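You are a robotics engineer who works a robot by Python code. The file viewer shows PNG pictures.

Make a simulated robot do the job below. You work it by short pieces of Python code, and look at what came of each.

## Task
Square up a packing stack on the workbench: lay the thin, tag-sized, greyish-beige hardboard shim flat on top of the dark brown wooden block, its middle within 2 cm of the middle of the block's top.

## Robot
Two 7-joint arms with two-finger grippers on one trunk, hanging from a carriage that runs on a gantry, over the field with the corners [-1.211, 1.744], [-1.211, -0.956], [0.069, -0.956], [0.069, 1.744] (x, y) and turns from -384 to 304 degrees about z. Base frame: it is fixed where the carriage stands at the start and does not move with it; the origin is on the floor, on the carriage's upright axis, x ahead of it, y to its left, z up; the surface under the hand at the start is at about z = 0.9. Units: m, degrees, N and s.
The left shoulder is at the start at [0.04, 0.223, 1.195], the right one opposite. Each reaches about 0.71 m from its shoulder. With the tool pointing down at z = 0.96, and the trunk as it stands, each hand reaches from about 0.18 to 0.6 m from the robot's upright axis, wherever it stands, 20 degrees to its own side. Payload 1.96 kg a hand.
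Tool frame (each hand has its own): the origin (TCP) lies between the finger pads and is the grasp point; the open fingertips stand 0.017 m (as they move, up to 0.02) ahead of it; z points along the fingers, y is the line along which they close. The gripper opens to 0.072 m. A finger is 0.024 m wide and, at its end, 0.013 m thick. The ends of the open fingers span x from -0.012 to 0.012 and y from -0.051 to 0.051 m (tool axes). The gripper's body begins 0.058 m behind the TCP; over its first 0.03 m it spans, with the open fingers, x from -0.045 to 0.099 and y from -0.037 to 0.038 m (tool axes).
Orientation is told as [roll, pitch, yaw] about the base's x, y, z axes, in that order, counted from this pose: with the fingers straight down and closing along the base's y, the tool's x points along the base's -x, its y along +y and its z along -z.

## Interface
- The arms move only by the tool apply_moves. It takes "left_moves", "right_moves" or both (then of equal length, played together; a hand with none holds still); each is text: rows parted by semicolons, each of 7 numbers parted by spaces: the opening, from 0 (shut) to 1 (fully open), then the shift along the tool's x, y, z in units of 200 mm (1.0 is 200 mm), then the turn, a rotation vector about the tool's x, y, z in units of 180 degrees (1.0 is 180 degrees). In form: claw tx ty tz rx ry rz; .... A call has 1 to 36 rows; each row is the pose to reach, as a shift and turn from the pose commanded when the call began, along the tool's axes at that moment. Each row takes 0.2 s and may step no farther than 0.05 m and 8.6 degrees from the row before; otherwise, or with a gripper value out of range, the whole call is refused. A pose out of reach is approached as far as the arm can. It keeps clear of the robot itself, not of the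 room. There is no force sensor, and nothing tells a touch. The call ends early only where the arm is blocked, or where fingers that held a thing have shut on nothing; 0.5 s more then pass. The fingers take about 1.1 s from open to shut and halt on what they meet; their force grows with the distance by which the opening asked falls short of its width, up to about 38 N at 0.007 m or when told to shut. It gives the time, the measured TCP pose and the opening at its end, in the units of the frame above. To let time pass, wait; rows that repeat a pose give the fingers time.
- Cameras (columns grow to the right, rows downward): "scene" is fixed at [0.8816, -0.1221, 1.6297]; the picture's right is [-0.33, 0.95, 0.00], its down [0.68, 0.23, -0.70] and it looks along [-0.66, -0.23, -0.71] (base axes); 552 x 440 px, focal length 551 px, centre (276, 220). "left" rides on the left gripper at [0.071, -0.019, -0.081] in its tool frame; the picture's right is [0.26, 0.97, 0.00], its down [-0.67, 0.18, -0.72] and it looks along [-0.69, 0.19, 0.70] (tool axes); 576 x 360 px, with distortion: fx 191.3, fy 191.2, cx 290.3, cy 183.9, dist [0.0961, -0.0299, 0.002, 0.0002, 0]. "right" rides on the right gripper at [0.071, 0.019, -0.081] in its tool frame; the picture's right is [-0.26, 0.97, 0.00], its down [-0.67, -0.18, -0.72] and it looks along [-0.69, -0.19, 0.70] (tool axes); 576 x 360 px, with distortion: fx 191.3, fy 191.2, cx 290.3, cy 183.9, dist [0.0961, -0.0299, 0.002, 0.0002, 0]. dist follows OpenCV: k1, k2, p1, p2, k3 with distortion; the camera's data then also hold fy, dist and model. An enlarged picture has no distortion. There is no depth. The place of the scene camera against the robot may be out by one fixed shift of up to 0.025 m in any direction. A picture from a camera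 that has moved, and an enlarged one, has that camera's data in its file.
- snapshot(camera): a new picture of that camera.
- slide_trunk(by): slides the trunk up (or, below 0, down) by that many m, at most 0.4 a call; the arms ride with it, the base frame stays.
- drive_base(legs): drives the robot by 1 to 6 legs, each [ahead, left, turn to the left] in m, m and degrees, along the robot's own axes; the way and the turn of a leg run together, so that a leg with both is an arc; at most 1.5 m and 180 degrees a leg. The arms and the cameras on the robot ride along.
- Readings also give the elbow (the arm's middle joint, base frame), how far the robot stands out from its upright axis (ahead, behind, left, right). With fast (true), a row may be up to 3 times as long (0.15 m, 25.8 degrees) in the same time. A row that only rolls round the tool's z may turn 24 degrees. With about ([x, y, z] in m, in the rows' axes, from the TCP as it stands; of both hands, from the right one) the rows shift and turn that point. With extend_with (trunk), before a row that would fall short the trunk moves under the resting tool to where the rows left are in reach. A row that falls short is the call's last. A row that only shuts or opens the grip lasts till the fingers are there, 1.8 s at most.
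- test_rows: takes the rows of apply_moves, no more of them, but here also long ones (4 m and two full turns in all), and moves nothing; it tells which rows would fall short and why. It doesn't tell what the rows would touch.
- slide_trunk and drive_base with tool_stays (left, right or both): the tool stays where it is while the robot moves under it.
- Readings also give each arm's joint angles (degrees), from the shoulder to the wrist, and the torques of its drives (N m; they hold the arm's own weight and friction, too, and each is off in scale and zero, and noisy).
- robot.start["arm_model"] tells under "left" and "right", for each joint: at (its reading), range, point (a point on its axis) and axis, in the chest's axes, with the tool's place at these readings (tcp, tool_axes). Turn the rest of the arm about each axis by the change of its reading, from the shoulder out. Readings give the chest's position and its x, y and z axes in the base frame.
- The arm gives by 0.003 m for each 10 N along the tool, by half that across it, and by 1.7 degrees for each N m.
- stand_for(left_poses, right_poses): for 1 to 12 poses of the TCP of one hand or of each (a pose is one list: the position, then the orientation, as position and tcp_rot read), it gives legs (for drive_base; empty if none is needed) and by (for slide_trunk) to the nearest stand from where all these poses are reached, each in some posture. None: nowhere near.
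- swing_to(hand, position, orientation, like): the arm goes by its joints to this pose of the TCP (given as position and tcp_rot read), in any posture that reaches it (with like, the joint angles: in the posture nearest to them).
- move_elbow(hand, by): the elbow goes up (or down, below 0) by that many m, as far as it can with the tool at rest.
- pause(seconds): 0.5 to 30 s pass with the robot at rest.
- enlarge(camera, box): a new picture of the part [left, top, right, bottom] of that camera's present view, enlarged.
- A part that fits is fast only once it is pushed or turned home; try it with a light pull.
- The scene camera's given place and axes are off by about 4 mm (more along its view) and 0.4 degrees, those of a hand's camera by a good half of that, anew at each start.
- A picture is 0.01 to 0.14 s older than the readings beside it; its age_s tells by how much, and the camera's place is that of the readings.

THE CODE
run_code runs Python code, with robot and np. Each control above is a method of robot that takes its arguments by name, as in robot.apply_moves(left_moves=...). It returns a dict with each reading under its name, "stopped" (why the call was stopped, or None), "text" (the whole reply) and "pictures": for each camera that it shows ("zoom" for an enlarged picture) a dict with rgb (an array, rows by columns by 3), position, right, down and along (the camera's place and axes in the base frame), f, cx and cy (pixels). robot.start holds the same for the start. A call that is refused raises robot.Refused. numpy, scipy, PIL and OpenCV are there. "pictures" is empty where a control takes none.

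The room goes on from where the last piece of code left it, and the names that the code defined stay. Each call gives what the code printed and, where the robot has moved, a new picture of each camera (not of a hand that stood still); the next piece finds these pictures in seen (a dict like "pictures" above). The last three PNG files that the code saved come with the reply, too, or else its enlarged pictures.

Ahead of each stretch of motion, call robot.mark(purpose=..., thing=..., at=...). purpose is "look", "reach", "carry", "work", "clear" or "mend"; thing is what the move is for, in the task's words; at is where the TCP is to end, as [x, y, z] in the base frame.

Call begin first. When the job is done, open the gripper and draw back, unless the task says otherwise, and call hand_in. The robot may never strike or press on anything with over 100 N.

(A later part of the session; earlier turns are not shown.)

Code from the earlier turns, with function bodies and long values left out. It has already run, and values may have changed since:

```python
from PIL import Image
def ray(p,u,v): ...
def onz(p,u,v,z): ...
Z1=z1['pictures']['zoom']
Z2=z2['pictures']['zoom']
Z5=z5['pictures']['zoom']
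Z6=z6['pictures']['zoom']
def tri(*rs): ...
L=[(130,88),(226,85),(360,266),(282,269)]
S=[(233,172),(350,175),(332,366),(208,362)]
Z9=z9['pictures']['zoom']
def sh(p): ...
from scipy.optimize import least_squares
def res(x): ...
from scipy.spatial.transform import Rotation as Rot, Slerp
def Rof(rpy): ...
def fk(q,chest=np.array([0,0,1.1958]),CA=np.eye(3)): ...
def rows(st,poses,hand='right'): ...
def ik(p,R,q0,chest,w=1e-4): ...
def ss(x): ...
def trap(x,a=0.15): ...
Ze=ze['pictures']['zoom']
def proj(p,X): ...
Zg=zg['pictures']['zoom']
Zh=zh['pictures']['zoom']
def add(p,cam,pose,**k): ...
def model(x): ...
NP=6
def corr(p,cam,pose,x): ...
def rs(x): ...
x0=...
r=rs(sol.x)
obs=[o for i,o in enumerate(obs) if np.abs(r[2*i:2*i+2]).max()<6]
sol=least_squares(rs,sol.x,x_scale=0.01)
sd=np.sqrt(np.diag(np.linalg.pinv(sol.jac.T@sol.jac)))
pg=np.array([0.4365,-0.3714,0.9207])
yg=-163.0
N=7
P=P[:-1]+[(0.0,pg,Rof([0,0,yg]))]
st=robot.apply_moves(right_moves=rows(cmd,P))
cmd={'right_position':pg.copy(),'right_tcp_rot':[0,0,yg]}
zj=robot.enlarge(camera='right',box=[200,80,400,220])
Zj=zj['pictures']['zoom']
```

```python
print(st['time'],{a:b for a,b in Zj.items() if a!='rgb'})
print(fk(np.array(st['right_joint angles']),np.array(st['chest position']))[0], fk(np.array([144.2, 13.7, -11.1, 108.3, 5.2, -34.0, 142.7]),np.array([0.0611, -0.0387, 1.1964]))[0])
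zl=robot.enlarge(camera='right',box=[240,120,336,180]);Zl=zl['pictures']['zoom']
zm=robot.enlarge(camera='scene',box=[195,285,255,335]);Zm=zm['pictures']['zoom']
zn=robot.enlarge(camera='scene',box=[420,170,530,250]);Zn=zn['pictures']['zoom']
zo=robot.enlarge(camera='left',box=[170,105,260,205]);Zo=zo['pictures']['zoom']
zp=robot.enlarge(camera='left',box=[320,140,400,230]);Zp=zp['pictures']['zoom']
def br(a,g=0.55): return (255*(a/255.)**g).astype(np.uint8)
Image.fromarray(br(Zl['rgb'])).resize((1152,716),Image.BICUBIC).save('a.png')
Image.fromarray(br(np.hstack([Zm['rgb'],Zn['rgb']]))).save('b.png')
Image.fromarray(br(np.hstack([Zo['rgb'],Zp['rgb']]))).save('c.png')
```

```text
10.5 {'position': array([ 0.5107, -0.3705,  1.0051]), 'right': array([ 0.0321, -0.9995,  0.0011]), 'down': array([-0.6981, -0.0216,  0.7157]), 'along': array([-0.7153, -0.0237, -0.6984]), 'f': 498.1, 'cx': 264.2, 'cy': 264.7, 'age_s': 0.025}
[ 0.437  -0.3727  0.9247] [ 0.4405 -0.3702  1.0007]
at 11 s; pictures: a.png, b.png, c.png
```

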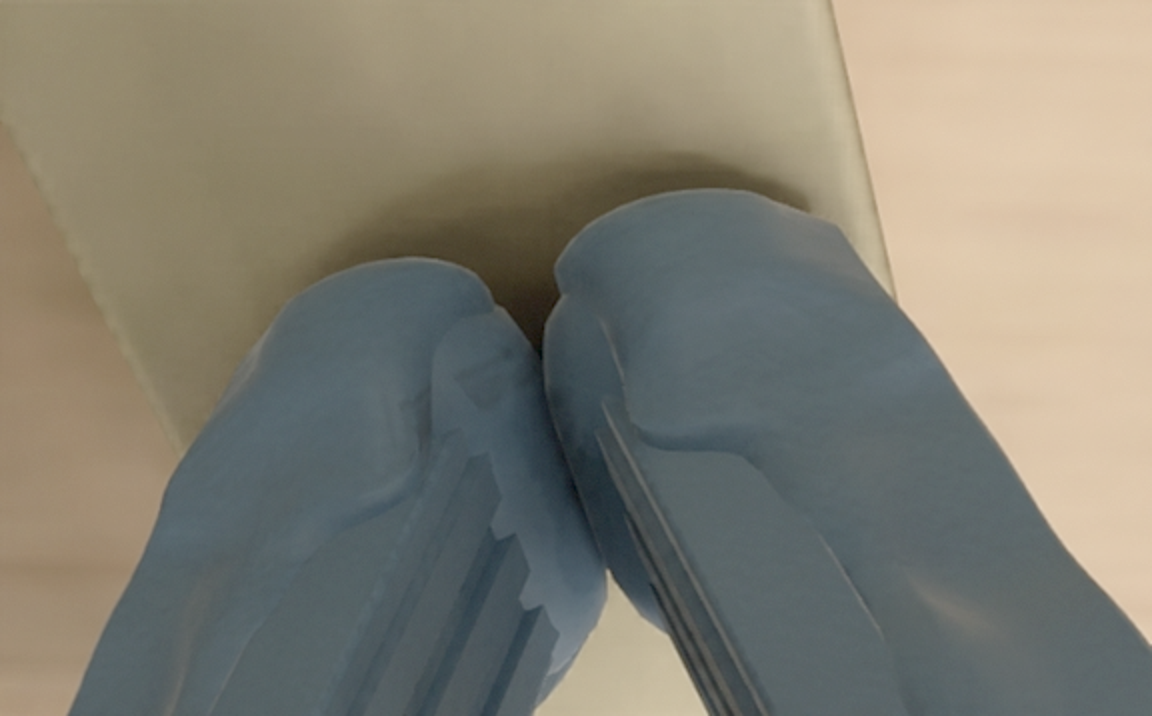

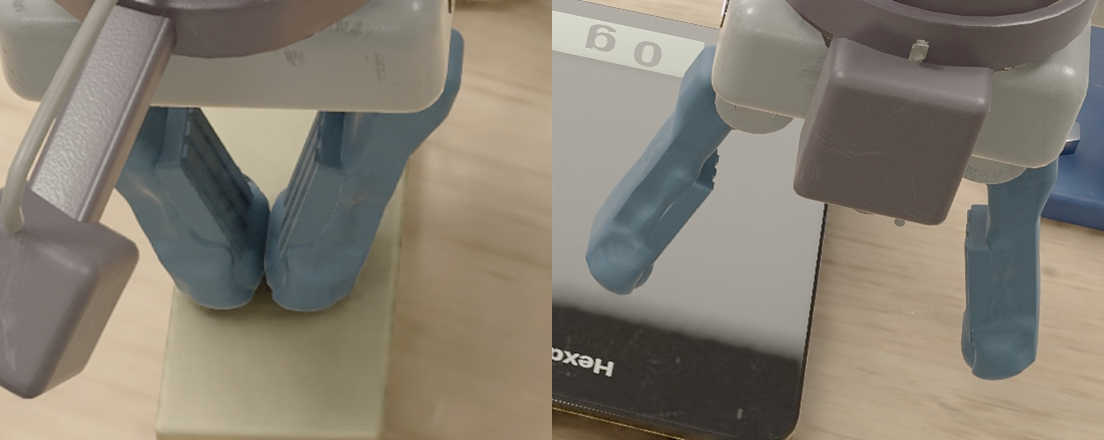

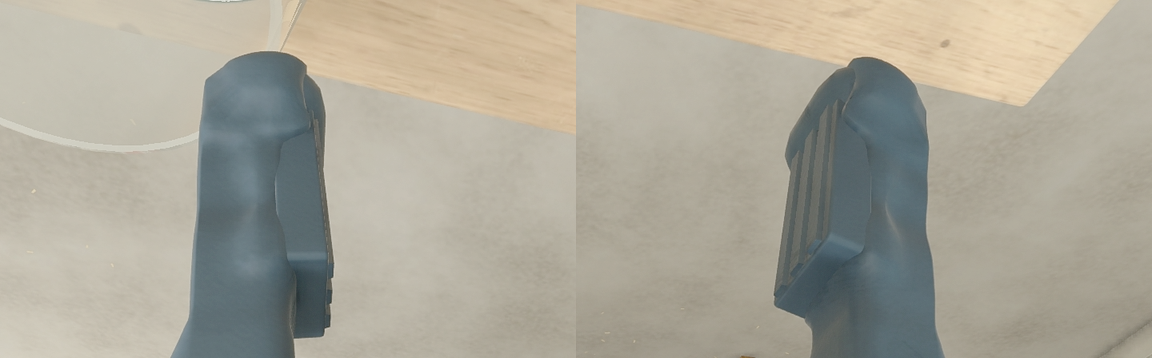

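```python
print([onz(corr(Zj,2,None,sol.x),*uv,0.906) for uv in [(107,68),(294,12)]],[model(sol.x)[k] for k in 'CD'])
pg2=np.array([0.4362,-0.3712,0.918]);Rg=Rof([0,0,yg])
robot.mark(purpose='mend',thing='hardboard shim',at=pg2.tolist())
up=pg+[0,0,0.008]
P=[(0,up,Rg),(0.72,up,Rg),(0.72,(up+2*pg2)/3,Rg),(0.72,pg2,Rg)]
st=robot.apply_moves(right_moves=rows(cmd,P));cmd={'right_position':pg2.copy(),'right_tcp_rot':[0,0,yg]}
def rep(st):
    print(st['time'],st['stopped'],{k:v for k,v in st.items() if k.startswith('right_') or k.startswith('chest p')},fk(np.array(st['right_joint angles']),np.array(st['chest position']))[0])
rep(st)
zj=robot.enlarge(camera='right',box=[200,70,400,210]);Zj2=zj['pictures']['zoom']
zk=robot.enlarge(camera='scene',box=[185,275,270,345])
```

```text
[array([ 0.4643, -0.3416,  0.906 ]), array([ 0.4761, -0.3788,  0.906 ])] [array([ 0.4645, -0.3422,  0.9067]), array([ 0.4761, -0.3799,  0.9067])]
12.5 None {'right_position': [0.4364, -0.3729, 0.9197], 'right_tcp_rot': [-0.1, 0.1, -162.9], 'right_opening': 0.0519, 'right_joint angles': [129.9, 16.2, -9.5, 105.5, 3.1, -22.6, 143.2], 'right_joint torques': [12.64, -3.37, 0.26, -4.16, -0.03, 0.41, 0.15], 'right_elbow': [0.308, -0.3378, 1.3344], 'chest position': [0.0608, -0.0389, 1.1961]} [ 0.4356 -0.3723  0.9202]
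at 13 s; pictures: scene, right, 049_zoom.png, 050_zoom.png
```

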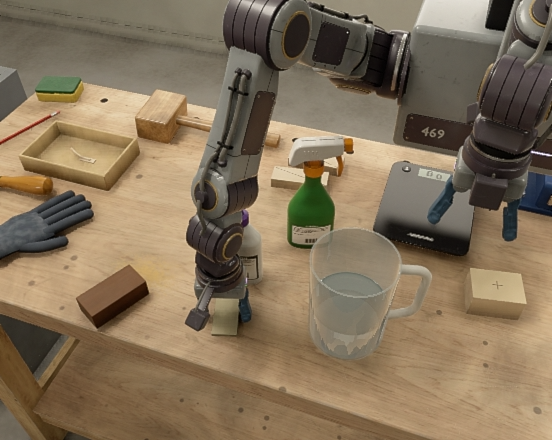

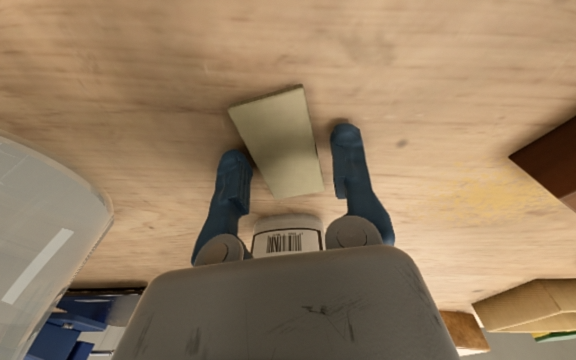

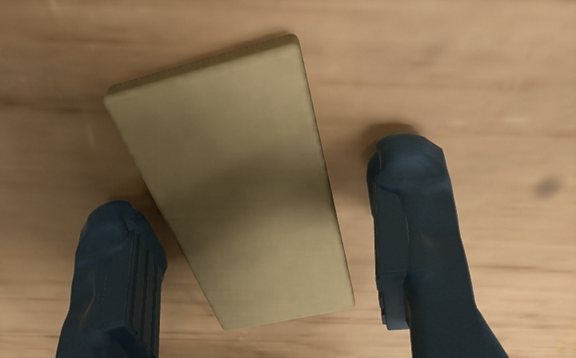

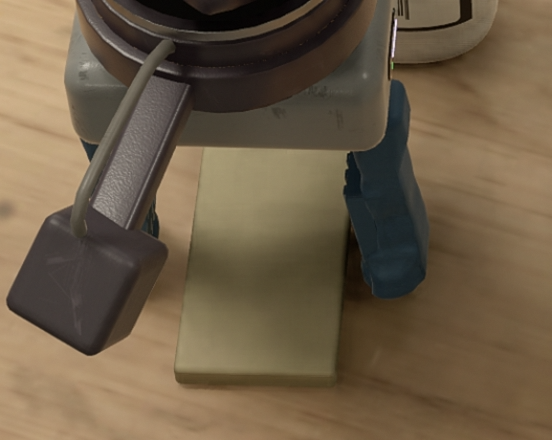

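```python
robot.mark(purpose='reach',thing='hardboard shim',at=pg2.tolist())
g=0.0345/0.072
st=robot.apply_moves(right_moves=rows(cmd,[(g,pg2,Rg)]))
rep(st)
zj=robot.enlarge(camera='right',box=[200,70,400,210]);Zj3=zj['pictures']['zoom']
zk=robot.enlarge(camera='scene',box=[185,275,270,345])
```

```text
14.0 None {'right_position': [0.4369, -0.3734, 0.9228], 'right_tcp_rot': [0.5, 0.1, -162.8], 'right_opening': 0.036, 'right_joint angles': [130.9, 15.7, -9.5, 106.2, 3.4, -22.5, 143.4], 'right_joint torques': [7.97, -1.5, -0.77, -2.39, 0.33, 0.8, 0.06], 'right_elbow': [0.3091, -0.3332, 1.3371], 'chest position': [0.0611, -0.0389, 1.1961]} [ 0.4365 -0.3712  0.925 ]
at 14 s; pictures: scene, right, 053_zoom.png, 054_zoom.png
```

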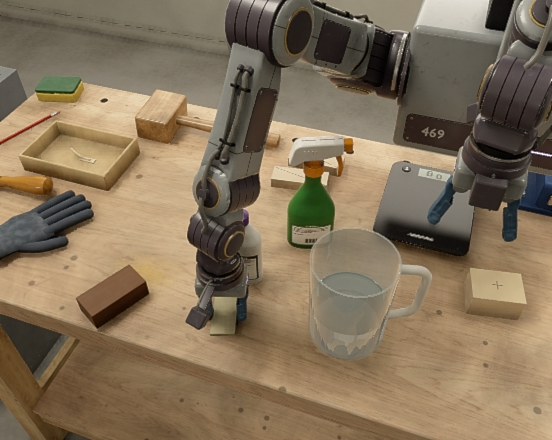

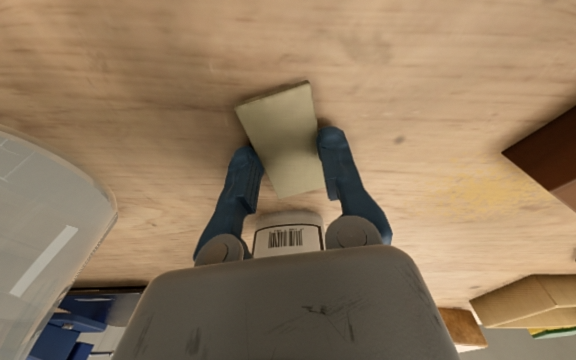

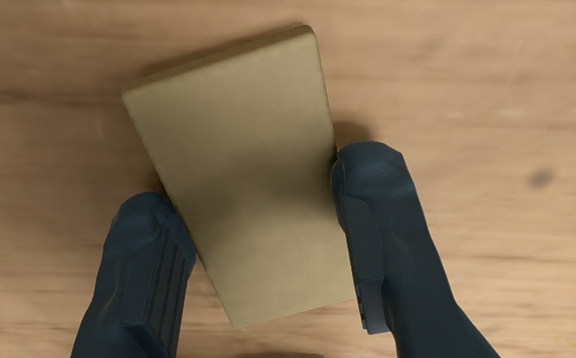

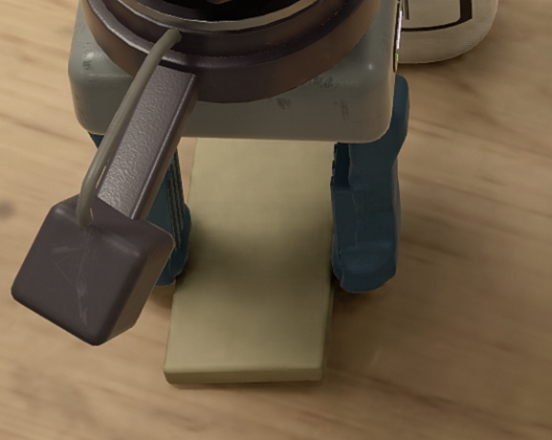

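```python
import cv2
Lx,Wy,T=sol.x[4:7]
OP=np.array([(-1,-1,0),(-1,1,0),(1,1,0),(1,-1,0)])*[Lx/2,Wy/2,0]
def pnp(p,uvs,x0=[0.435,-0.372,0.906,0,0,17.]):
    q=corr(p,2,None,sol.x)
    def f(x):
        R=Rot.from_euler('xyz',x[3:],degrees=True)
        return np.concatenate([proj(q,x[:3]+R.apply(o))-np.array(uv) for o,uv in zip(OP,uvs) if uv is not None])
    s=least_squares(f,x0,x_scale=[.001]*3+[1]*3);return s.x,np.abs(s.fun).max()
print(Zj2['position'],pnp(Zj2,[(355,305),(224,332),(103,99),(298,39)]))
print(Zj3['position'],pnp(Zj3,[(363,299),(234,329),(121,95),(314,29)]))
zl=robot.enlarge(camera='right',box=[225,105,355,185]);Zl=zl['pictures']['zoom']
zm=robot.enlarge(camera='scene',box=[195,290,260,342]);Zm=zm['pictures']['zoom']
zo=robot.enlarge(camera='left',box=[0,0,130,80]);Zo=zo['pictures']['zoom']
Image.fromarray(br(Zl['rgb'])).resize((1152,716),Image.BICUBIC).save('a.png')
Image.fromarray(br(Zm['rgb'])).resize((1104,880),Image.BICUBIC).save('b.png')
Image.fromarray(Zo['rgb']).resize((1152,716),Image.BICUBIC).save('c.png')
```

```text
[ 0.5101 -0.3708  1.0008] (array([ 0.4346, -0.3717,  0.9049,  2.2243,  0.7113, 17.1312]), np.float64(0.39288101090258465))
[ 0.5096 -0.3693  1.0059] (array([ 0.435 , -0.3741,  0.9077,  5.1918,  1.2695, 17.0031]), np.float64(2.022676626671796))
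at 14 s; pictures: a.png, b.png, c.png
```

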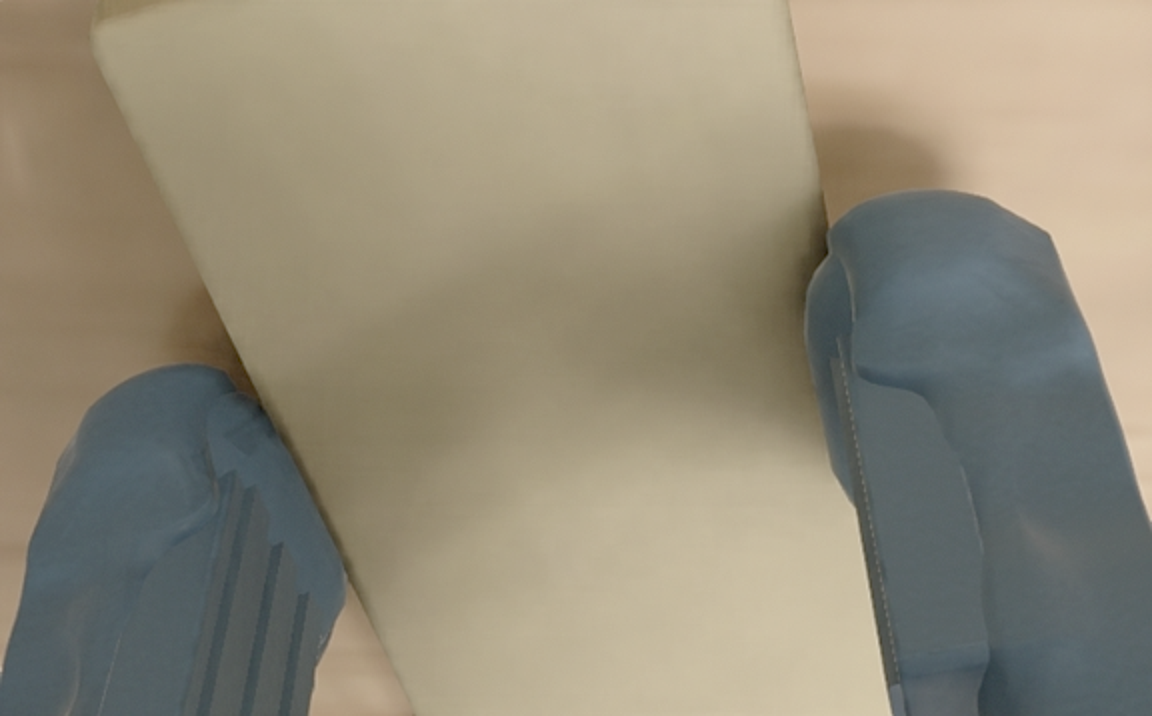

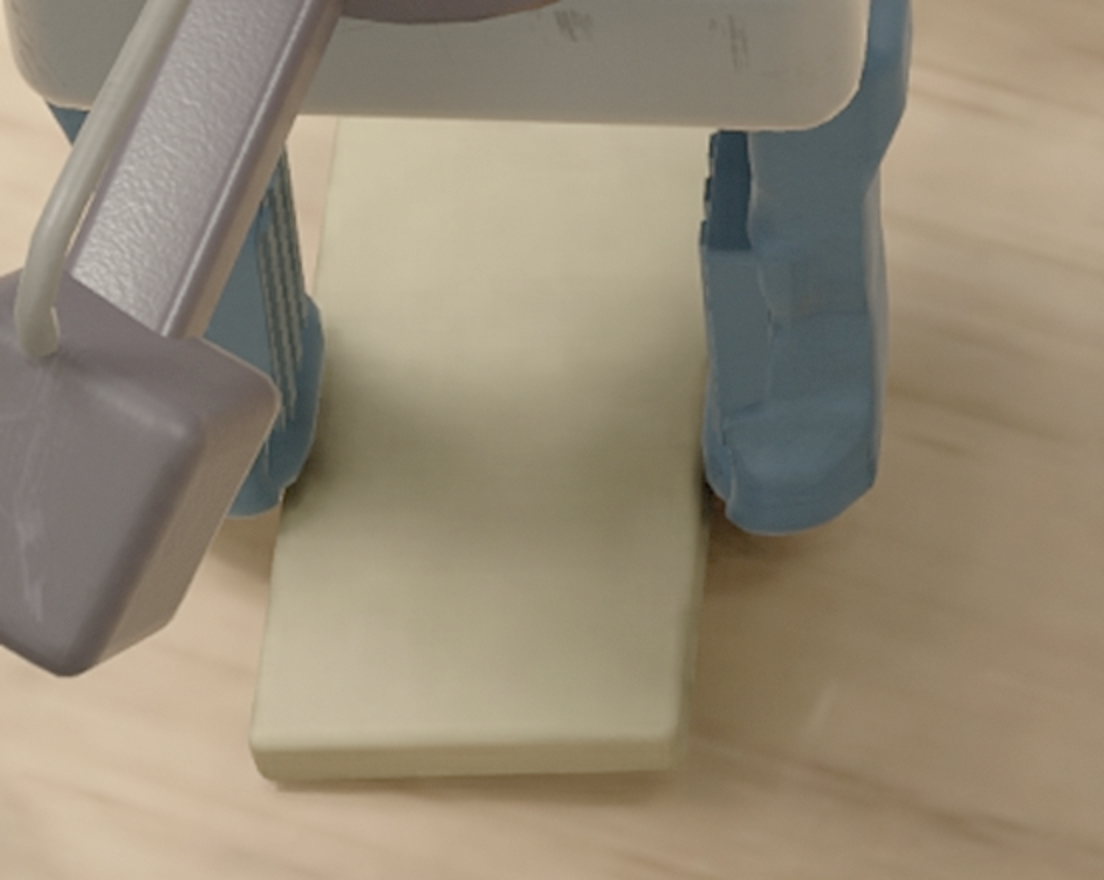

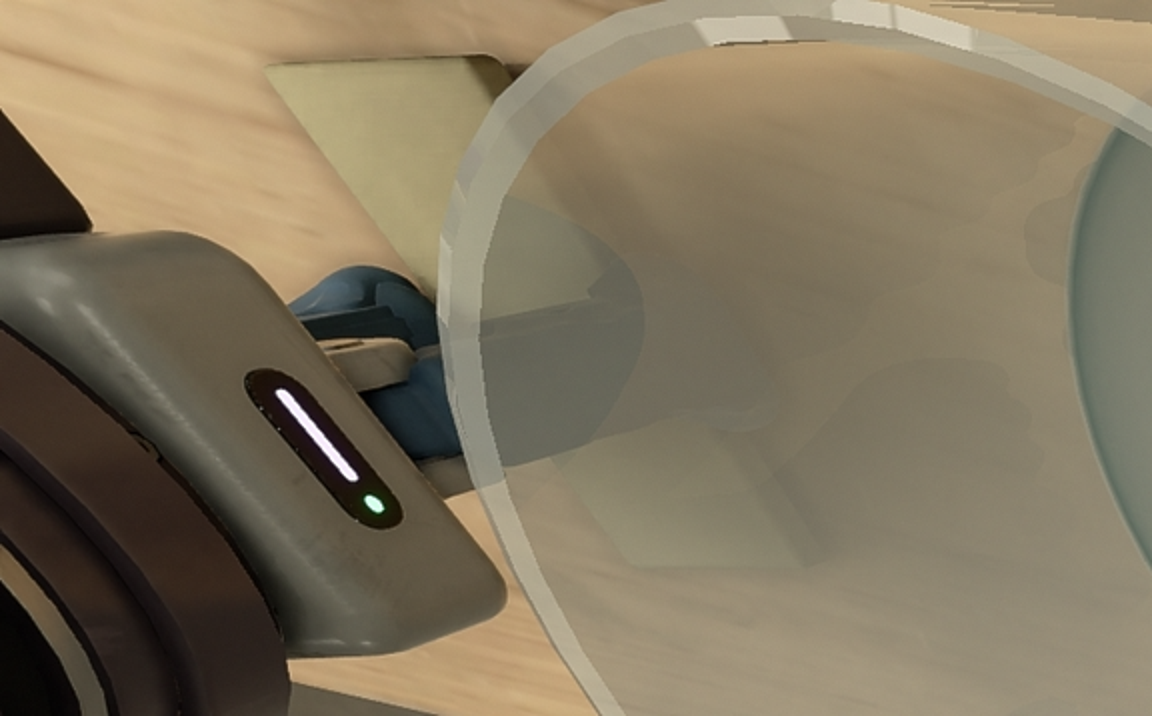

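```python
pl=pg2+[0,0,0.024]
robot.mark(purpose='carry',thing='hardboard shim',at=pl.tolist())
P=[(g,pg2+(pl-pg2)*ss(i/5),Rg) for i in range(1,6)]
st=robot.apply_moves(right_moves=rows(cmd,P));cmd={'right_position':pl.copy(),'right_tcp_rot':[0,0,yg]}
rep(st)
zj=robot.enlarge(camera='right',box=[200,70,400,210]);Zj4=zj['pictures']['zoom']
zk=robot.enlarge(camera='scene',box=[185,275,270,345])
```

```text
15.4 None {'right_position': [0.4374, -0.3729, 0.9415], 'right_tcp_rot': [0.0, 0.0, -162.8], 'right_opening': 0.034, 'right_joint angles': [134.3, 15.7, -10.2, 106.9, 3.8, -25.4, 142.9], 'right_joint torques': [15.67, -2.9, 0.1, -4.44, 0.0, -0.01, 0.03], 'right_elbow': [0.2999, -0.3352, 1.35], 'chest position': [0.0608, -0.0388, 1.1959]} [ 0.4365 -0.3729  0.9429]
at 15 s; pictures: scene, right, 060_zoom.png, 061_zoom.png
```

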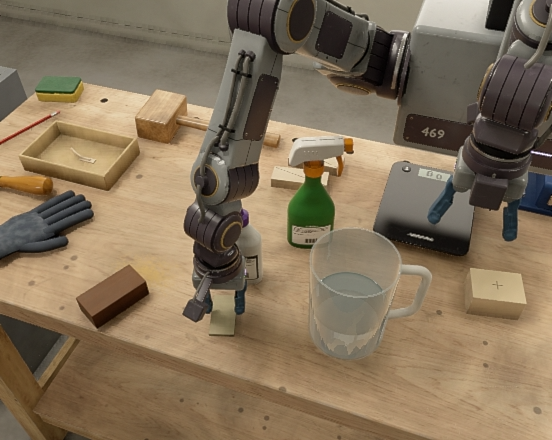

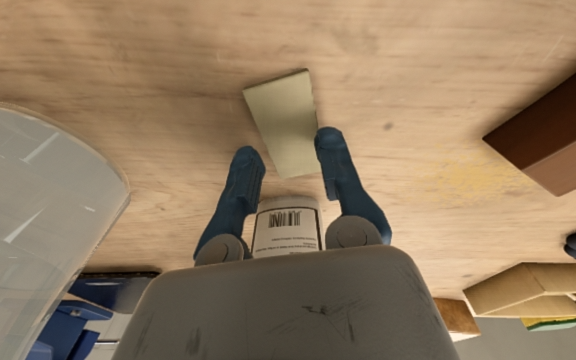

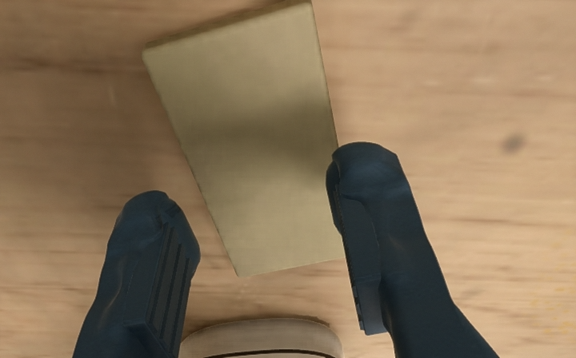

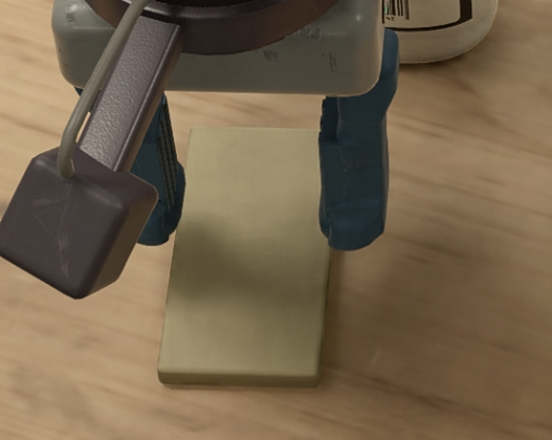

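```python
zt=0.9010
pts=[]
for p,cam,pose,uvs in ((Ze,2,2,[(330,271),(450,247),(574,222),(5,340)]),(Z5,2,1,[(186,296),(300,274),(440,248),(560,225)]),(Z6,1,0,[(2,284),(188,320)])):
    for uv in uvs:
        X=onz(corr(p,cam,pose,sol.x),*uv,zt);pts.append(X);print(cam,pose,X)
pts=np.array(pts);ce=np.polyfit(pts[:,1],pts[:,0],1);print(ce,np.degrees(np.arctan(-ce[0])),np.polyval(ce,-0.37),pts[:,0]-np.polyval(ce,pts[:,1]))
print(pnp(Zj4,[None,(238,277),(142,52),(311,2)]),[onz(corr(Zj4,2,None,sol.x),*uv,0.906) for uv in [(238,277),(142,52),(311,2)]])
# height of the shut fingers' contact line in the tool frame
q=robot.enlarge(camera='right',box=[240,120,336,180])['pictures']['zoom']
tc={'position':np.array([0.071,0.019,-0.081]),'f':q['f'],'cx':q['cx'],'cy':q['cy']}
Rt=Rof(st['right_tcp_rot'])
for k in ('right','down','along'):tc[k]=Rt.T@q[k]
tc=corr(tc,2,None,sol.x)
for z in (0.008,0.011,0.014,0.017):print(z,onz(tc,545/2,355/2,z),onz(tc,605/2,570/2,z))
zq=robot.enlarge(camera='scene',box=[160,300,290,410]);Zq=zq['pictures']['zoom']
im=Zq['rgb'].copy();Q=corr(Zq,0,None,sol.x)
for y in np.arange(-0.44,-0.25,0.02):
    u=proj(Q,[np.polyval(ce,y),y,zt]);cv2.circle(im,tuple(int(round(a)) for a in u),2,(255,0,0),-1)
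Image.fromarray(im).resize((1104,880),Image.BICUBIC).save('a.png')
ps=[(0.5,[0.435,-0.375,0.921],Rg),(0.5,[0.52,-0.372,0.921],Rof([0,0,-176])),(0.5,[0.546,-0.37,0.915],Rof([0,0,-176])),(0.5,[0.535,-0.38,0.975],Rof([0,0,-178])),(0.5,[0.49,-0.5645,0.975],Rof([0,0,153])),(0.5,[0.49,-0.5645,0.955],Rof([0,0,153])),(0.5,[0.49,-0.5645,1.06],Rof([0,0,153]))]
print(robot.test_rows(right_moves=rows(cmd,ps))['text'])
qq=np.array(st['right_joint angles']);ch=np.array(st['chest position'])
for g_,p,R in ps:
    qq,e=ik(np.array(p),R,qq,ch);print(qq.round(0),round(e,4),fk(qq,ch)[2][[3,4,5]].round(3).tolist())
```

```text
2 2 [ 0.5226 -0.5515  0.901 ]
2 2 [ 0.5236 -0.4931  0.901 ]
2 2 [ 0.5244 -0.4354  0.901 ]
2 2 [ 0.5222 -0.7256  0.901 ]
2 1 [ 0.5222 -0.5514  0.901 ]
2 1 [ 0.5222 -0.4391  0.901 ]
2 1 [ 0.5235 -0.3132  0.901 ]
2 1 [ 0.5237 -0.2143  0.901 ]
1 0 [ 0.5272 -0.5283  0.901 ]
1 0 [ 0.5252 -0.4487  0.901 ]
[0.0022 0.5247] -0.12799543303117794 0.5239230217640022 [-0.0009 -0.0001  0.0007 -0.0009 -0.0013 -0.0015 -0.0005 -0.0005  0.0037
  0.0015]
(array([ 0.4352, -0.3754,  0.9045, -0.0619,  0.4829, 16.878 ]), np.float64(2.2737367544323206e-13)) [array([ 0.3953, -0.3673,  0.906 ]), array([ 0.4655, -0.3462,  0.906 ]), array([ 0.4768, -0.3833,  0.906 ])]
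0.008 [0.0089 0.0007 0.008 ] [-0.0047 -0.0001  0.008 ]
0.011 [0.0068 0.0001 0.011 ] [-0.0072 -0.0008  0.011 ]
0.014 [ 0.0048 -0.0006  0.014 ] [-0.0097 -0.0015  0.014 ]
0.017 [ 0.0027 -0.0012  0.017 ] [-0.0122 -0.0022  0.017 ]
every row is in reach
[130.  17. -10. 106.   3. -23. 143.] 0.0 [[0.308, -0.341, 1.335], [0.41, -0.366, 1.158], [0.435, -0.375, 1.094]]
[119.  16.  -2.  80.   7. -38. 157.] 0.0 [[0.334, -0.333, 1.292], [0.48, -0.358, 1.149], [0.52, -0.372, 1.094]]
[113.  15.  -1.  69.   7. -43. 158.] 0.0 [[0.344, -0.328, 1.269], [0.501, -0.355, 1.139], [0.546, -0.37, 1.088]]
[125.  15.  -3.  77.   8. -46. 157.] 0.0 [[0.323, -0.332, 1.315], [0.488, -0.362, 1.196], [0.535, -0.38, 1.148]]
[119.  36. -12.  57.  11. -56. 161.] 0.0 [[0.296, -0.418, 1.274], [0.45, -0.523, 1.186], [0.49, -0.564, 1.148]]
[116.  37. -10.  55.  10. -55. 162.] 0.0 [[0.299, -0.42, 1.261], [0.45, -0.524, 1.168], [0.49, -0.564, 1.128]]
[130.  32. -18.  57.  13. -66. 159.] 0.0 [[0.283, -0.406, 1.316], [0.447, -0.517, 1.261], [0.49, -0.564, 1.233]]
at 15 s; pictures: scene, a.png
```

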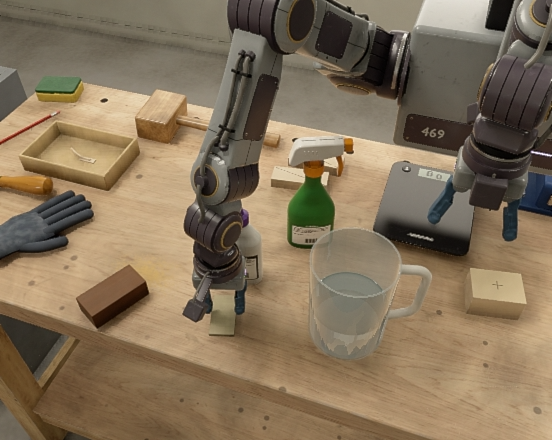

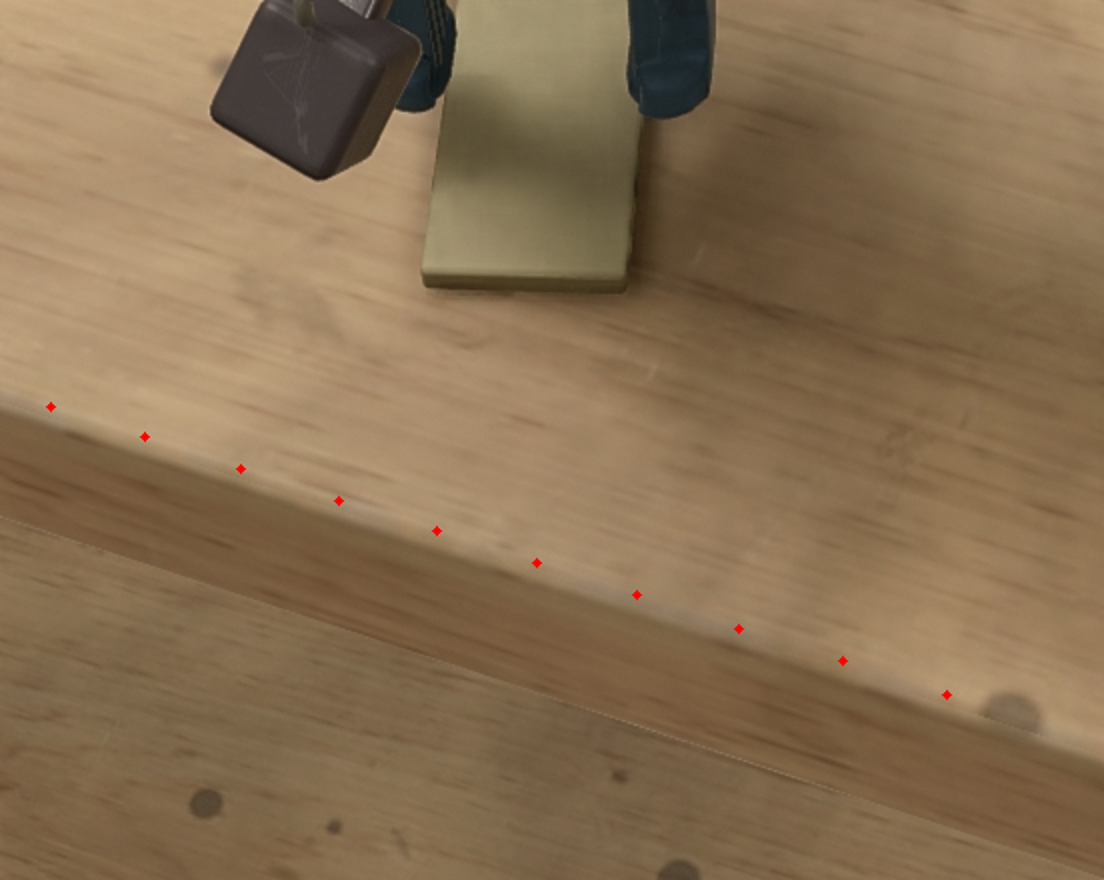

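```python
pa=np.array([0.4352,-0.3742,0.9203]);pb=np.array([0.5135,-0.3742,0.9203])
robot.mark(purpose='mend',thing='hardboard shim',at=pa.tolist())
go=0.049/0.072;g=0.0362/0.072
P=[(go,pl+(pa-pl)*np.array([a,a,b]),Rg) for a,b in ((0.5,0.08),(1,0.25),(1,0.5),(1,0.82),(1,1))]+[(g,pa,Rg)]
st=robot.apply_moves(right_moves=rows(cmd,P));cmd={'right_position':pa.copy(),'right_tcp_rot':[0,0,yg]}
rep(st)
if st['stopped'] is None and st['right_position'][2]<0.9245:
    robot.mark(purpose='work',thing='hardboard shim',at=pb.tolist())
    N=10
    P=[(g,pa+(pb-pa)*ss(i/N),Rof([0,0,yg+(-180-yg)*ss(i/N/0.85)])) for i in range(1,N+1)]
    st=robot.apply_moves(right_moves=rows(cmd,P));cmd={'right_position':pb.copy(),'right_tcp_rot':[0,0,-180]}
    rep(st)
zj=robot.enlarge(camera='right',box=[200,70,400,210]);Zj5=zj['pictures']['zoom']
zk=robot.enlarge(camera='scene',box=[150,310,260,400]);Zk5=zk['pictures']['zoom']
```

```text
17.9 None {'right_position': [0.4349, -0.3776, 0.9235], 'right_tcp_rot': [-0.1, 0.1, -162.8], 'right_opening': 0.0357, 'right_joint angles': [130.8, 16.8, -9.8, 105.6, 3.3, -23.2, 142.3], 'right_joint torques': [12.4, -1.95, -0.3, -3.13, 0.15, 0.37, 0.03], 'right_elbow': [0.3083, -0.3428, 1.3355], 'chest position': [0.061, -0.0389, 1.1961]} [ 0.4358 -0.3751  0.9244]
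20.3 None {'right_position': [0.5129, -0.3745, 0.9208], 'right_tcp_rot': [0.0, -0.2, -179.6], 'right_opening': 0.0357, 'right_joint angles': [119.7, 16.8, -1.5, 81.6, 8.6, -36.9, 159.1], 'right_joint torques': [18.01, -3.0, 0.44, -5.19, 0.01, 0.16, 0.1], 'right_elbow': [0.3326, -0.3389, 1.296], 'chest position': [0.0608, -0.0403, 1.1949]} [ 0.5133 -0.3748  0.9203]
at 20 s; pictures: scene, right, 069_zoom.png, 070_zoom.png
```

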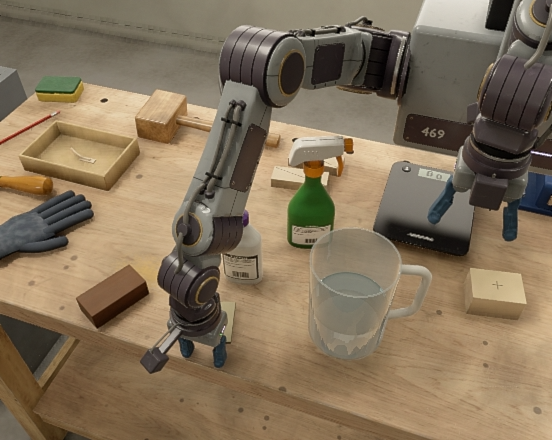

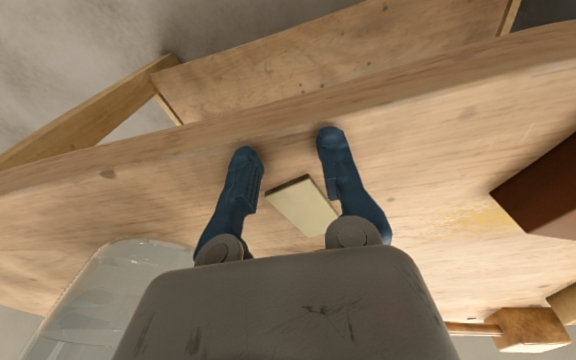

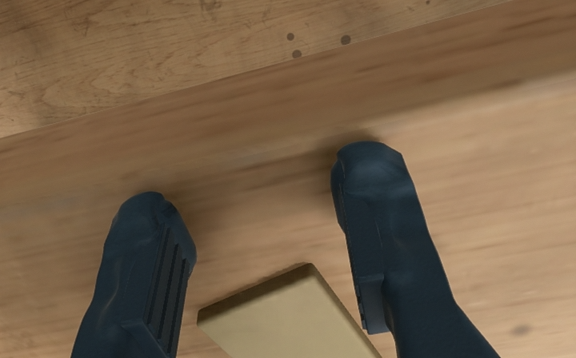

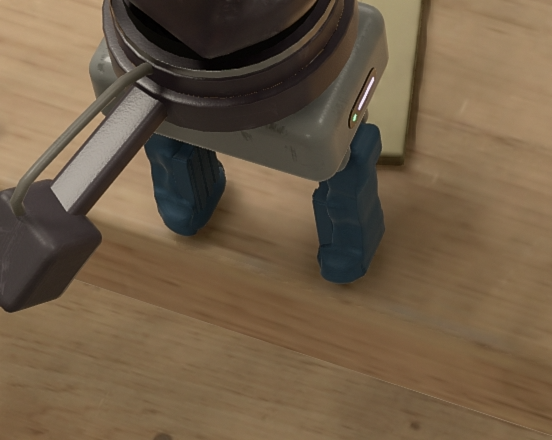

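```python
Q=corr(Zj5,2,None,sol.x)
Cc,Dd=[onz(Q,*uv,0.9058) for uv in [(197,323),(316,275)]]
print(Cc,Dd,np.linalg.norm(Cc-Dd),[onz(Q,*uv,0.9007) for uv in [(198,309),(312,262)]])
print('bottle front',[onz(corr(Zj4,2,None,sol.x),*uv,0.903) for uv in [(205,330),(270,317),(330,328)]])
zr=robot.enlarge(camera='right',box=[245,160,365,250]);Zr=zr['pictures']['zoom']
zs=robot.enlarge(camera='left',box=[0,0,130,80]);Zs=zs['pictures']['zoom']
```

```text
[ 0.4791 -0.3459  0.9058] [ 0.4896 -0.3838  0.9058] 0.03932720824538661 [array([ 0.4797, -0.3459,  0.9007]), array([ 0.4898, -0.3831,  0.9007])]
bottle front [array([ 0.3643, -0.3546,  0.903 ]), array([ 0.3724, -0.3787,  0.903 ]), array([ 0.3668, -0.4013,  0.903 ])]
at 20 s; pictures: 072_zoom.png, 073_zoom.png
```

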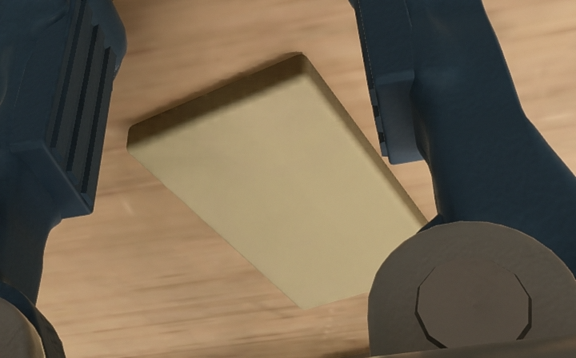

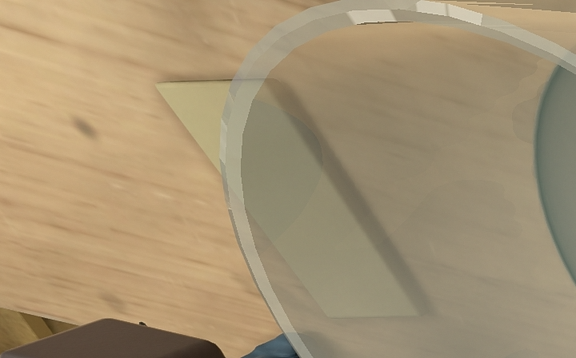

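```python
Q=corr(Zr,2,None,sol.x)
Bb,Cc,Dd=[onz(Q,*uv,0.9058) for uv in [(304,310),(126,149),(307,71)]]
print(Bb,Cc,Dd,np.linalg.norm(Bb-Cc),np.degrees(np.arctan2(*(Cc-Bb)[1::-1])))
c0=(Bb+Dd)/2;th0=np.degrees(np.arctan2(*(Cc-Bb)[1::-1]))
def U(t): return np.array([np.cos(np.radians(t)),np.sin(np.radians(t)),0])
PIT=-28;zp_=0.9210
ps0=c0-U(th0)*(0.037+0.0125);ps0[2]=zp_
print(c0,ps0)
N=12;P=[];gp=0.013/0.072
for i in range(1,N+1):
    s=i/N;p=pb+(ps0-pb)*ss((s-0.04)/0.76)
    p[2]=pb[2]+(zp_-pb[2])*s+0.022*ss(s/0.28)*ss((1-s)/0.33)
    R=Rof([0,PIT*ss((s-0.05)/0.65),-180+th0*ss(s/0.75)])
    P.append((g+(gp-g)*ss((s-0.1)/0.6),p,R))
    print(p,'body near',p+R@[-0.045,0,-0.058],'cam',p+R@[0.099,0.02,-0.058])
mv=rows(cmd,P);print(robot.test_rows(right_moves=mv)['text'])
```

```text
[ 0.407  -0.3665  0.9058] [ 0.4784 -0.3454  0.9058] [ 0.4901 -0.3833  0.9058] 0.07449228651577809 16.4849603264398
[ 0.4485 -0.3749  0.9058] [ 0.401 -0.389  0.921]
[ 0.5124 -0.3743  0.925 ] body near [ 0.4677 -0.3748  0.9832] cam [ 0.6119 -0.3934  0.9827]
[ 0.5052 -0.3753  0.9345] body near [ 0.4626 -0.3768  0.9943] cam [ 0.6072 -0.3916  0.9884]
[ 0.4925 -0.377   0.9418] body near [ 0.4543 -0.3798  1.0044] cam [ 0.5985 -0.3891  0.9885]
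[ 0.4762 -0.3791  0.9425] body near [ 0.4437 -0.383   1.0082] cam [ 0.5862 -0.386   0.98  ]
[ 0.458  -0.3815  0.9426] body near [ 0.4319 -0.3859  1.0111] cam [ 0.5713 -0.3826  0.9697]
[ 0.4398 -0.3839  0.9426] body near [ 0.4198 -0.3882  1.0132] cam [ 0.5549 -0.3794  0.96  ]
[ 0.4233 -0.3861  0.9427] body near [ 0.4082 -0.3899  1.0145] cam [ 0.539  -0.377   0.9522]
[ 0.4102 -0.3878  0.9428] body near [ 0.3979 -0.3913  1.0151] cam [ 0.5259 -0.3756  0.9479]
[ 0.4024 -0.3888  0.9396] body near [ 0.3905 -0.3923  1.0119] cam [ 0.518  -0.3754  0.9443]
[ 0.401 -0.389  0.932] body near [ 0.3891 -0.3925  1.0044] cam [ 0.5166 -0.3756  0.9368]
[ 0.401  -0.389   0.9244] body near [ 0.3891 -0.3925  0.9968] cam [ 0.5166 -0.3756  0.9292]
[ 0.401 -0.389  0.921] body near [ 0.3891 -0.3925  0.9933] cam [ 0.5166 -0.3756  0.9257]
every row is in reach
at 20 s; pictures: scene
```

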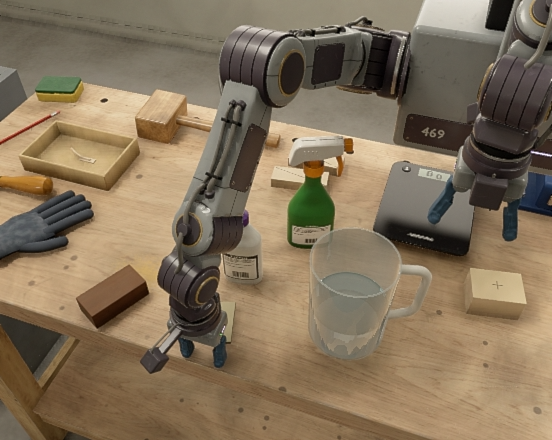

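```python
robot.mark(purpose='mend',thing='hardboard shim',at=ps0.tolist())
st=robot.apply_moves(right_moves=mv);cmd={'right_position':ps0.copy(),'right_tcp_rot':[0,PIT,-180+th0]}
rep(st)
zj=robot.enlarge(camera='right',box=[180,50,400,200]);Zj6=zj['pictures']['zoom']
zs=robot.enlarge(camera='left',box=[0,0,130,80]);Zs=zs['pictures']['zoom']
```

```text
23.1 None {'right_position': [0.4022, -0.39, 0.9203], 'right_tcp_rot': [-0.2, -28.2, -163.3], 'right_opening': 0.0121, 'right_joint angles': [119.4, 7.3, -10.7, 91.5, 12.3, -52.1, 142.4], 'right_joint torques': [16.36, -1.83, -0.7, -4.13, 0.39, -0.39, 0.12], 'right_elbow': [0.3386, -0.2983, 1.2996], 'chest position': [0.0608, -0.0404, 1.1949]} [ 0.4009 -0.3915  0.9204]
at 23 s; pictures: scene, right, 077_zoom.png, 078_zoom.png
```

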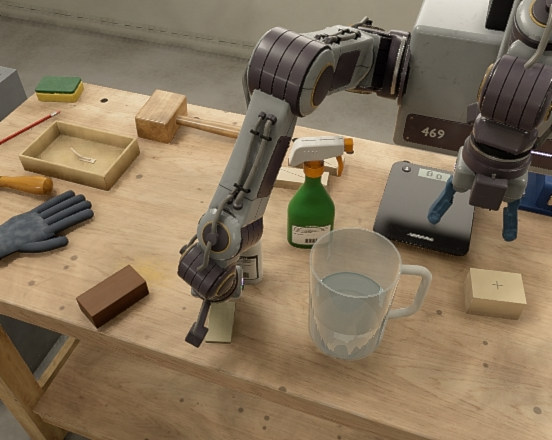

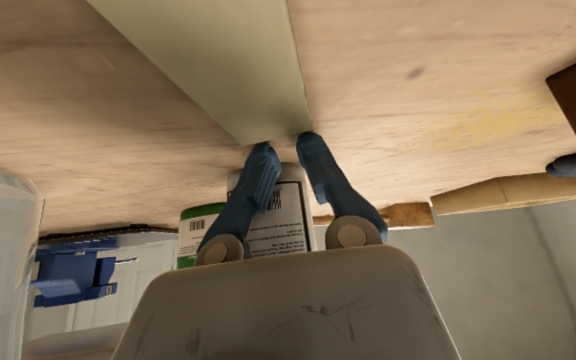

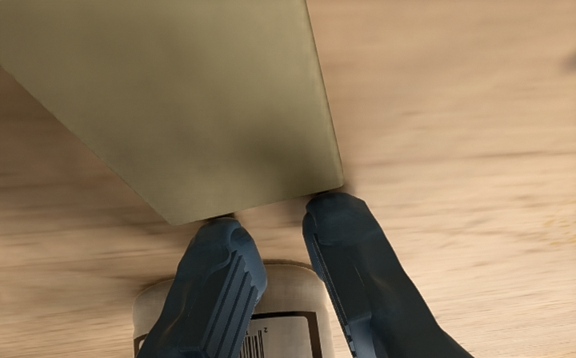

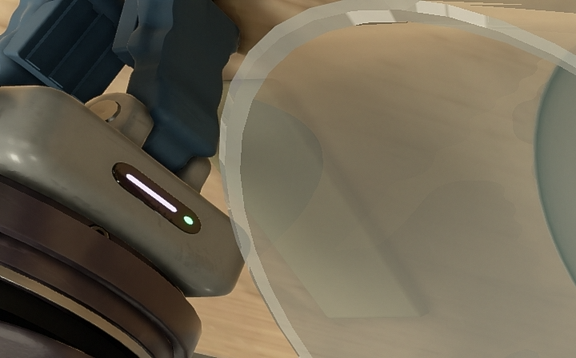

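```python
Q=corr(Zj6,2,None,sol.x)
Aa,Bb=[onz(Q,*uv,0.9055) for uv in [(344,185),(169,226)]]
print(Aa,Bb,np.linalg.norm(Aa-Bb),(Aa+Bb)/2+U(th0)*0.037)
dx=0.513-c0[0];ssx=np.linspace(0,1,201)
th=th0*(1-np.clip(ssx/0.85,0,1))
cy=c0[1]+np.cumsum(np.tan(np.radians(th)))*dx/200
path=[np.r_[ps0[:2],th0]]+[np.r_[(np.array([c0[0]+dx*s,y+0.002])-U(t)[:2]*0.043),t] for s,y,t in zip(ssx,cy,th)]
path=np.array(path);al=np.r_[0,np.cumsum(np.linalg.norm(np.diff(path[:,:2],axis=0),axis=1))]
N=11;P=[]
for i in range(1,N+1):
    a=al[-1]*ss(i/N);x,y,t=[np.interp(a,al,path[:,k]) for k in range(3)]
    P.append((gp,np.array([x,y,zp_]),Rof([0,PIT,-180+t])))
pe=P[-1][1];print(pe)
mv=rows(cmd,P);tr=robot.test_rows(right_moves=mv)['text'];print(tr)
if tr.startswith('every'):
    robot.mark(purpose='work',thing='hardboard shim',at=pe.tolist())
    st=robot.apply_moves(right_moves=mv);cmd={'right_position':pe.copy(),'right_tcp_rot':[0,PIT,-180]}
    rep(st)
    zj=robot.enlarge(camera='right',box=[180,50,400,200]);Zj7=zj['pictures']['zoom']
    zk=robot.enlarge(camera='scene',box=[150,320,260,410]);Zk7=zk['pictures']['zoom']
```

```text
[ 0.4182 -0.4038  0.9055] [ 0.4073 -0.3657  0.9055] 0.039711124536630865 [ 0.4482 -0.3743  0.9055]
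[ 0.47   -0.3649  0.921 ]
every row is in reach
25.8 None {'right_position': [0.4704, -0.3662, 0.9204], 'right_tcp_rot': [-0.2, -28.2, -179.9], 'right_opening': 0.0121, 'right_joint angles': [108.6, 10.3, -3.0, 64.8, 16.0, -70.7, 155.4], 'right_joint torques': [18.65, -1.55, -0.31, -5.48, 0.2, -0.34, 0.07], 'right_elbow': [0.3523, -0.3104, 1.2507], 'chest position': [0.0608, -0.0403, 1.1949]} [ 0.4699 -0.3664  0.9205]
at 26 s; pictures: scene, right, 082_zoom.png, 083_zoom.png
```

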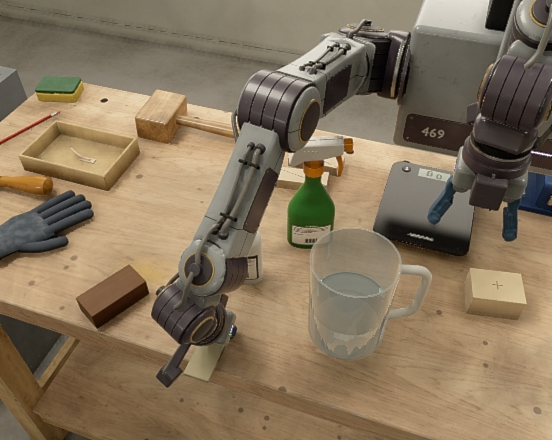

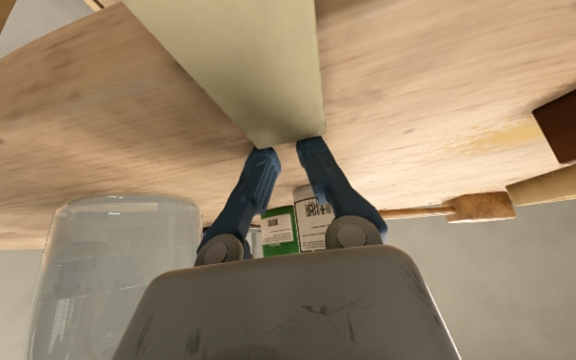

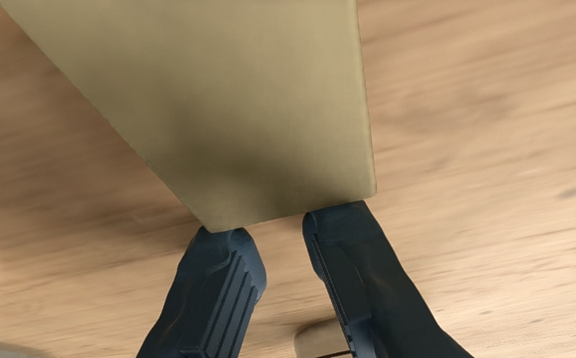

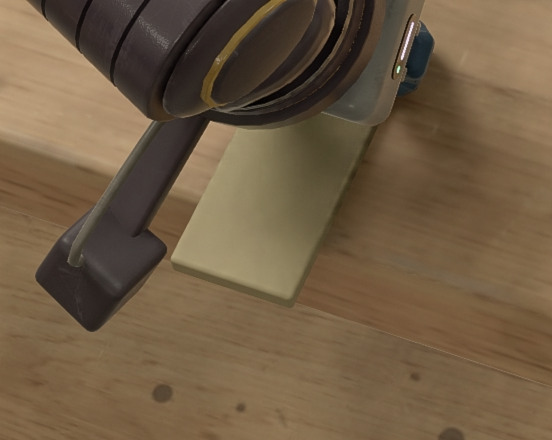

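```python
Q=corr(Zj7,2,None,sol.x)
Aa,Bb,e1,e2=[onz(Q,*uv,0.9055) for uv in [(377,194),(209,234),(357,2),(2,6)]]
print(Aa,Bb,np.linalg.norm(Aa-Bb),np.degrees(np.arctan2(*(e1-Aa)[1::-1])),np.degrees(np.arctan2(*(e2-Bb)[1::-1])))
Q=corr(Zk7,0,None,sol.x)
print([onz(Q,*uv,0.9067) for uv in [(169,262),(293,302)]])
print('edge top',[onz(Q,*uv,0.9016) for uv in [(20,158),(400,265),(540,305)]])
# lower edge of the bench's front face from two cameras
Q2=corr(Zj5,2,None,sol.x)
for z in (0.87,0.86,0.85,0.84):print(z,onz(Q,450,355,z),onz(Q2,250,72,z))
```

```text
[ 0.4752 -0.3909  0.9055] [ 0.4748 -0.3509  0.9055] 0.03999895419973011 -0.3093169143732176 -0.5601734466188404
[array([ 0.5506, -0.3913,  0.9067]), array([ 0.5505, -0.351 ,  0.9067])]
edge top [array([ 0.5311, -0.4522,  0.9016]), array([ 0.5267, -0.3271,  0.9016]), array([ 0.5253, -0.2829,  0.9016])]
0.87 [ 0.5342 -0.3097  0.87  ] [ 0.5321 -0.377   0.87  ]
0.86 [ 0.5296 -0.312   0.86  ] [ 0.5282 -0.3756  0.86  ]
0.85 [ 0.525  -0.3144  0.85  ] [ 0.5242 -0.3743  0.85  ]
0.84 [ 0.5204 -0.3167  0.84  ] [ 0.5203 -0.373   0.84  ]
at 26 s; pictures: none, as the robot has not moved
```

```python
pq=np.array([0.542,-0.3701,0.9112]);yq=-180.4;go=0.056/0.072
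N=13;P=[]
for i in range(1,N+1):
    s=i/N;p=pe+(pq-pe)*ss((s-0.16)/0.58)
    p[0]-=0.002*ss(s/0.12)*ss((0.5-s)/0.3)
    p[2]=pe[2]+0.02*ss(s/0.27)+(pq[2]-pe[2]-0.02)*ss((s-0.62)/0.38)
    P.append((gp+(go-gp)*ss((s-0.12)/0.5),p,Rof([0,PIT*(1-ss((s-0.1)/0.64)),-180+(yq+180)*ss(s/0.7)])))
robot.mark(purpose='reach',thing='hardboard shim',at=pq.tolist())
st=robot.apply_moves(right_moves=rows(cmd,P));cmd={'right_position':pq.copy(),'right_tcp_rot':[0,0,yq]}
rep(st)
zj=robot.enlarge(camera='right',box=[200,90,400,230]);Zj8=zj['pictures']['zoom']
zk=robot.enlarge(camera='scene',box=[150,320,260,410]);Zk8=zk['pictures']['zoom']
```

```text
28.9 None {'right_position': [0.5425, -0.3717, 0.9093], 'right_tcp_rot': [-0.2, 0.0, 179.7], 'right_opening': 0.056, 'right_joint angles': [112.6, 17.4, 4.3, 69.8, 13.8, -41.4, 156.5], 'right_joint torques': [18.77, -1.02, 0.67, -5.76, -0.08, 0.15, 0.06], 'right_elbow': [0.3435, -0.3394, 1.264], 'chest position': [0.0608, -0.0403, 1.1949]} [ 0.5418 -0.3721  0.9094]
at 29 s; pictures: scene, right, 086_zoom.png, 087_zoom.png
```

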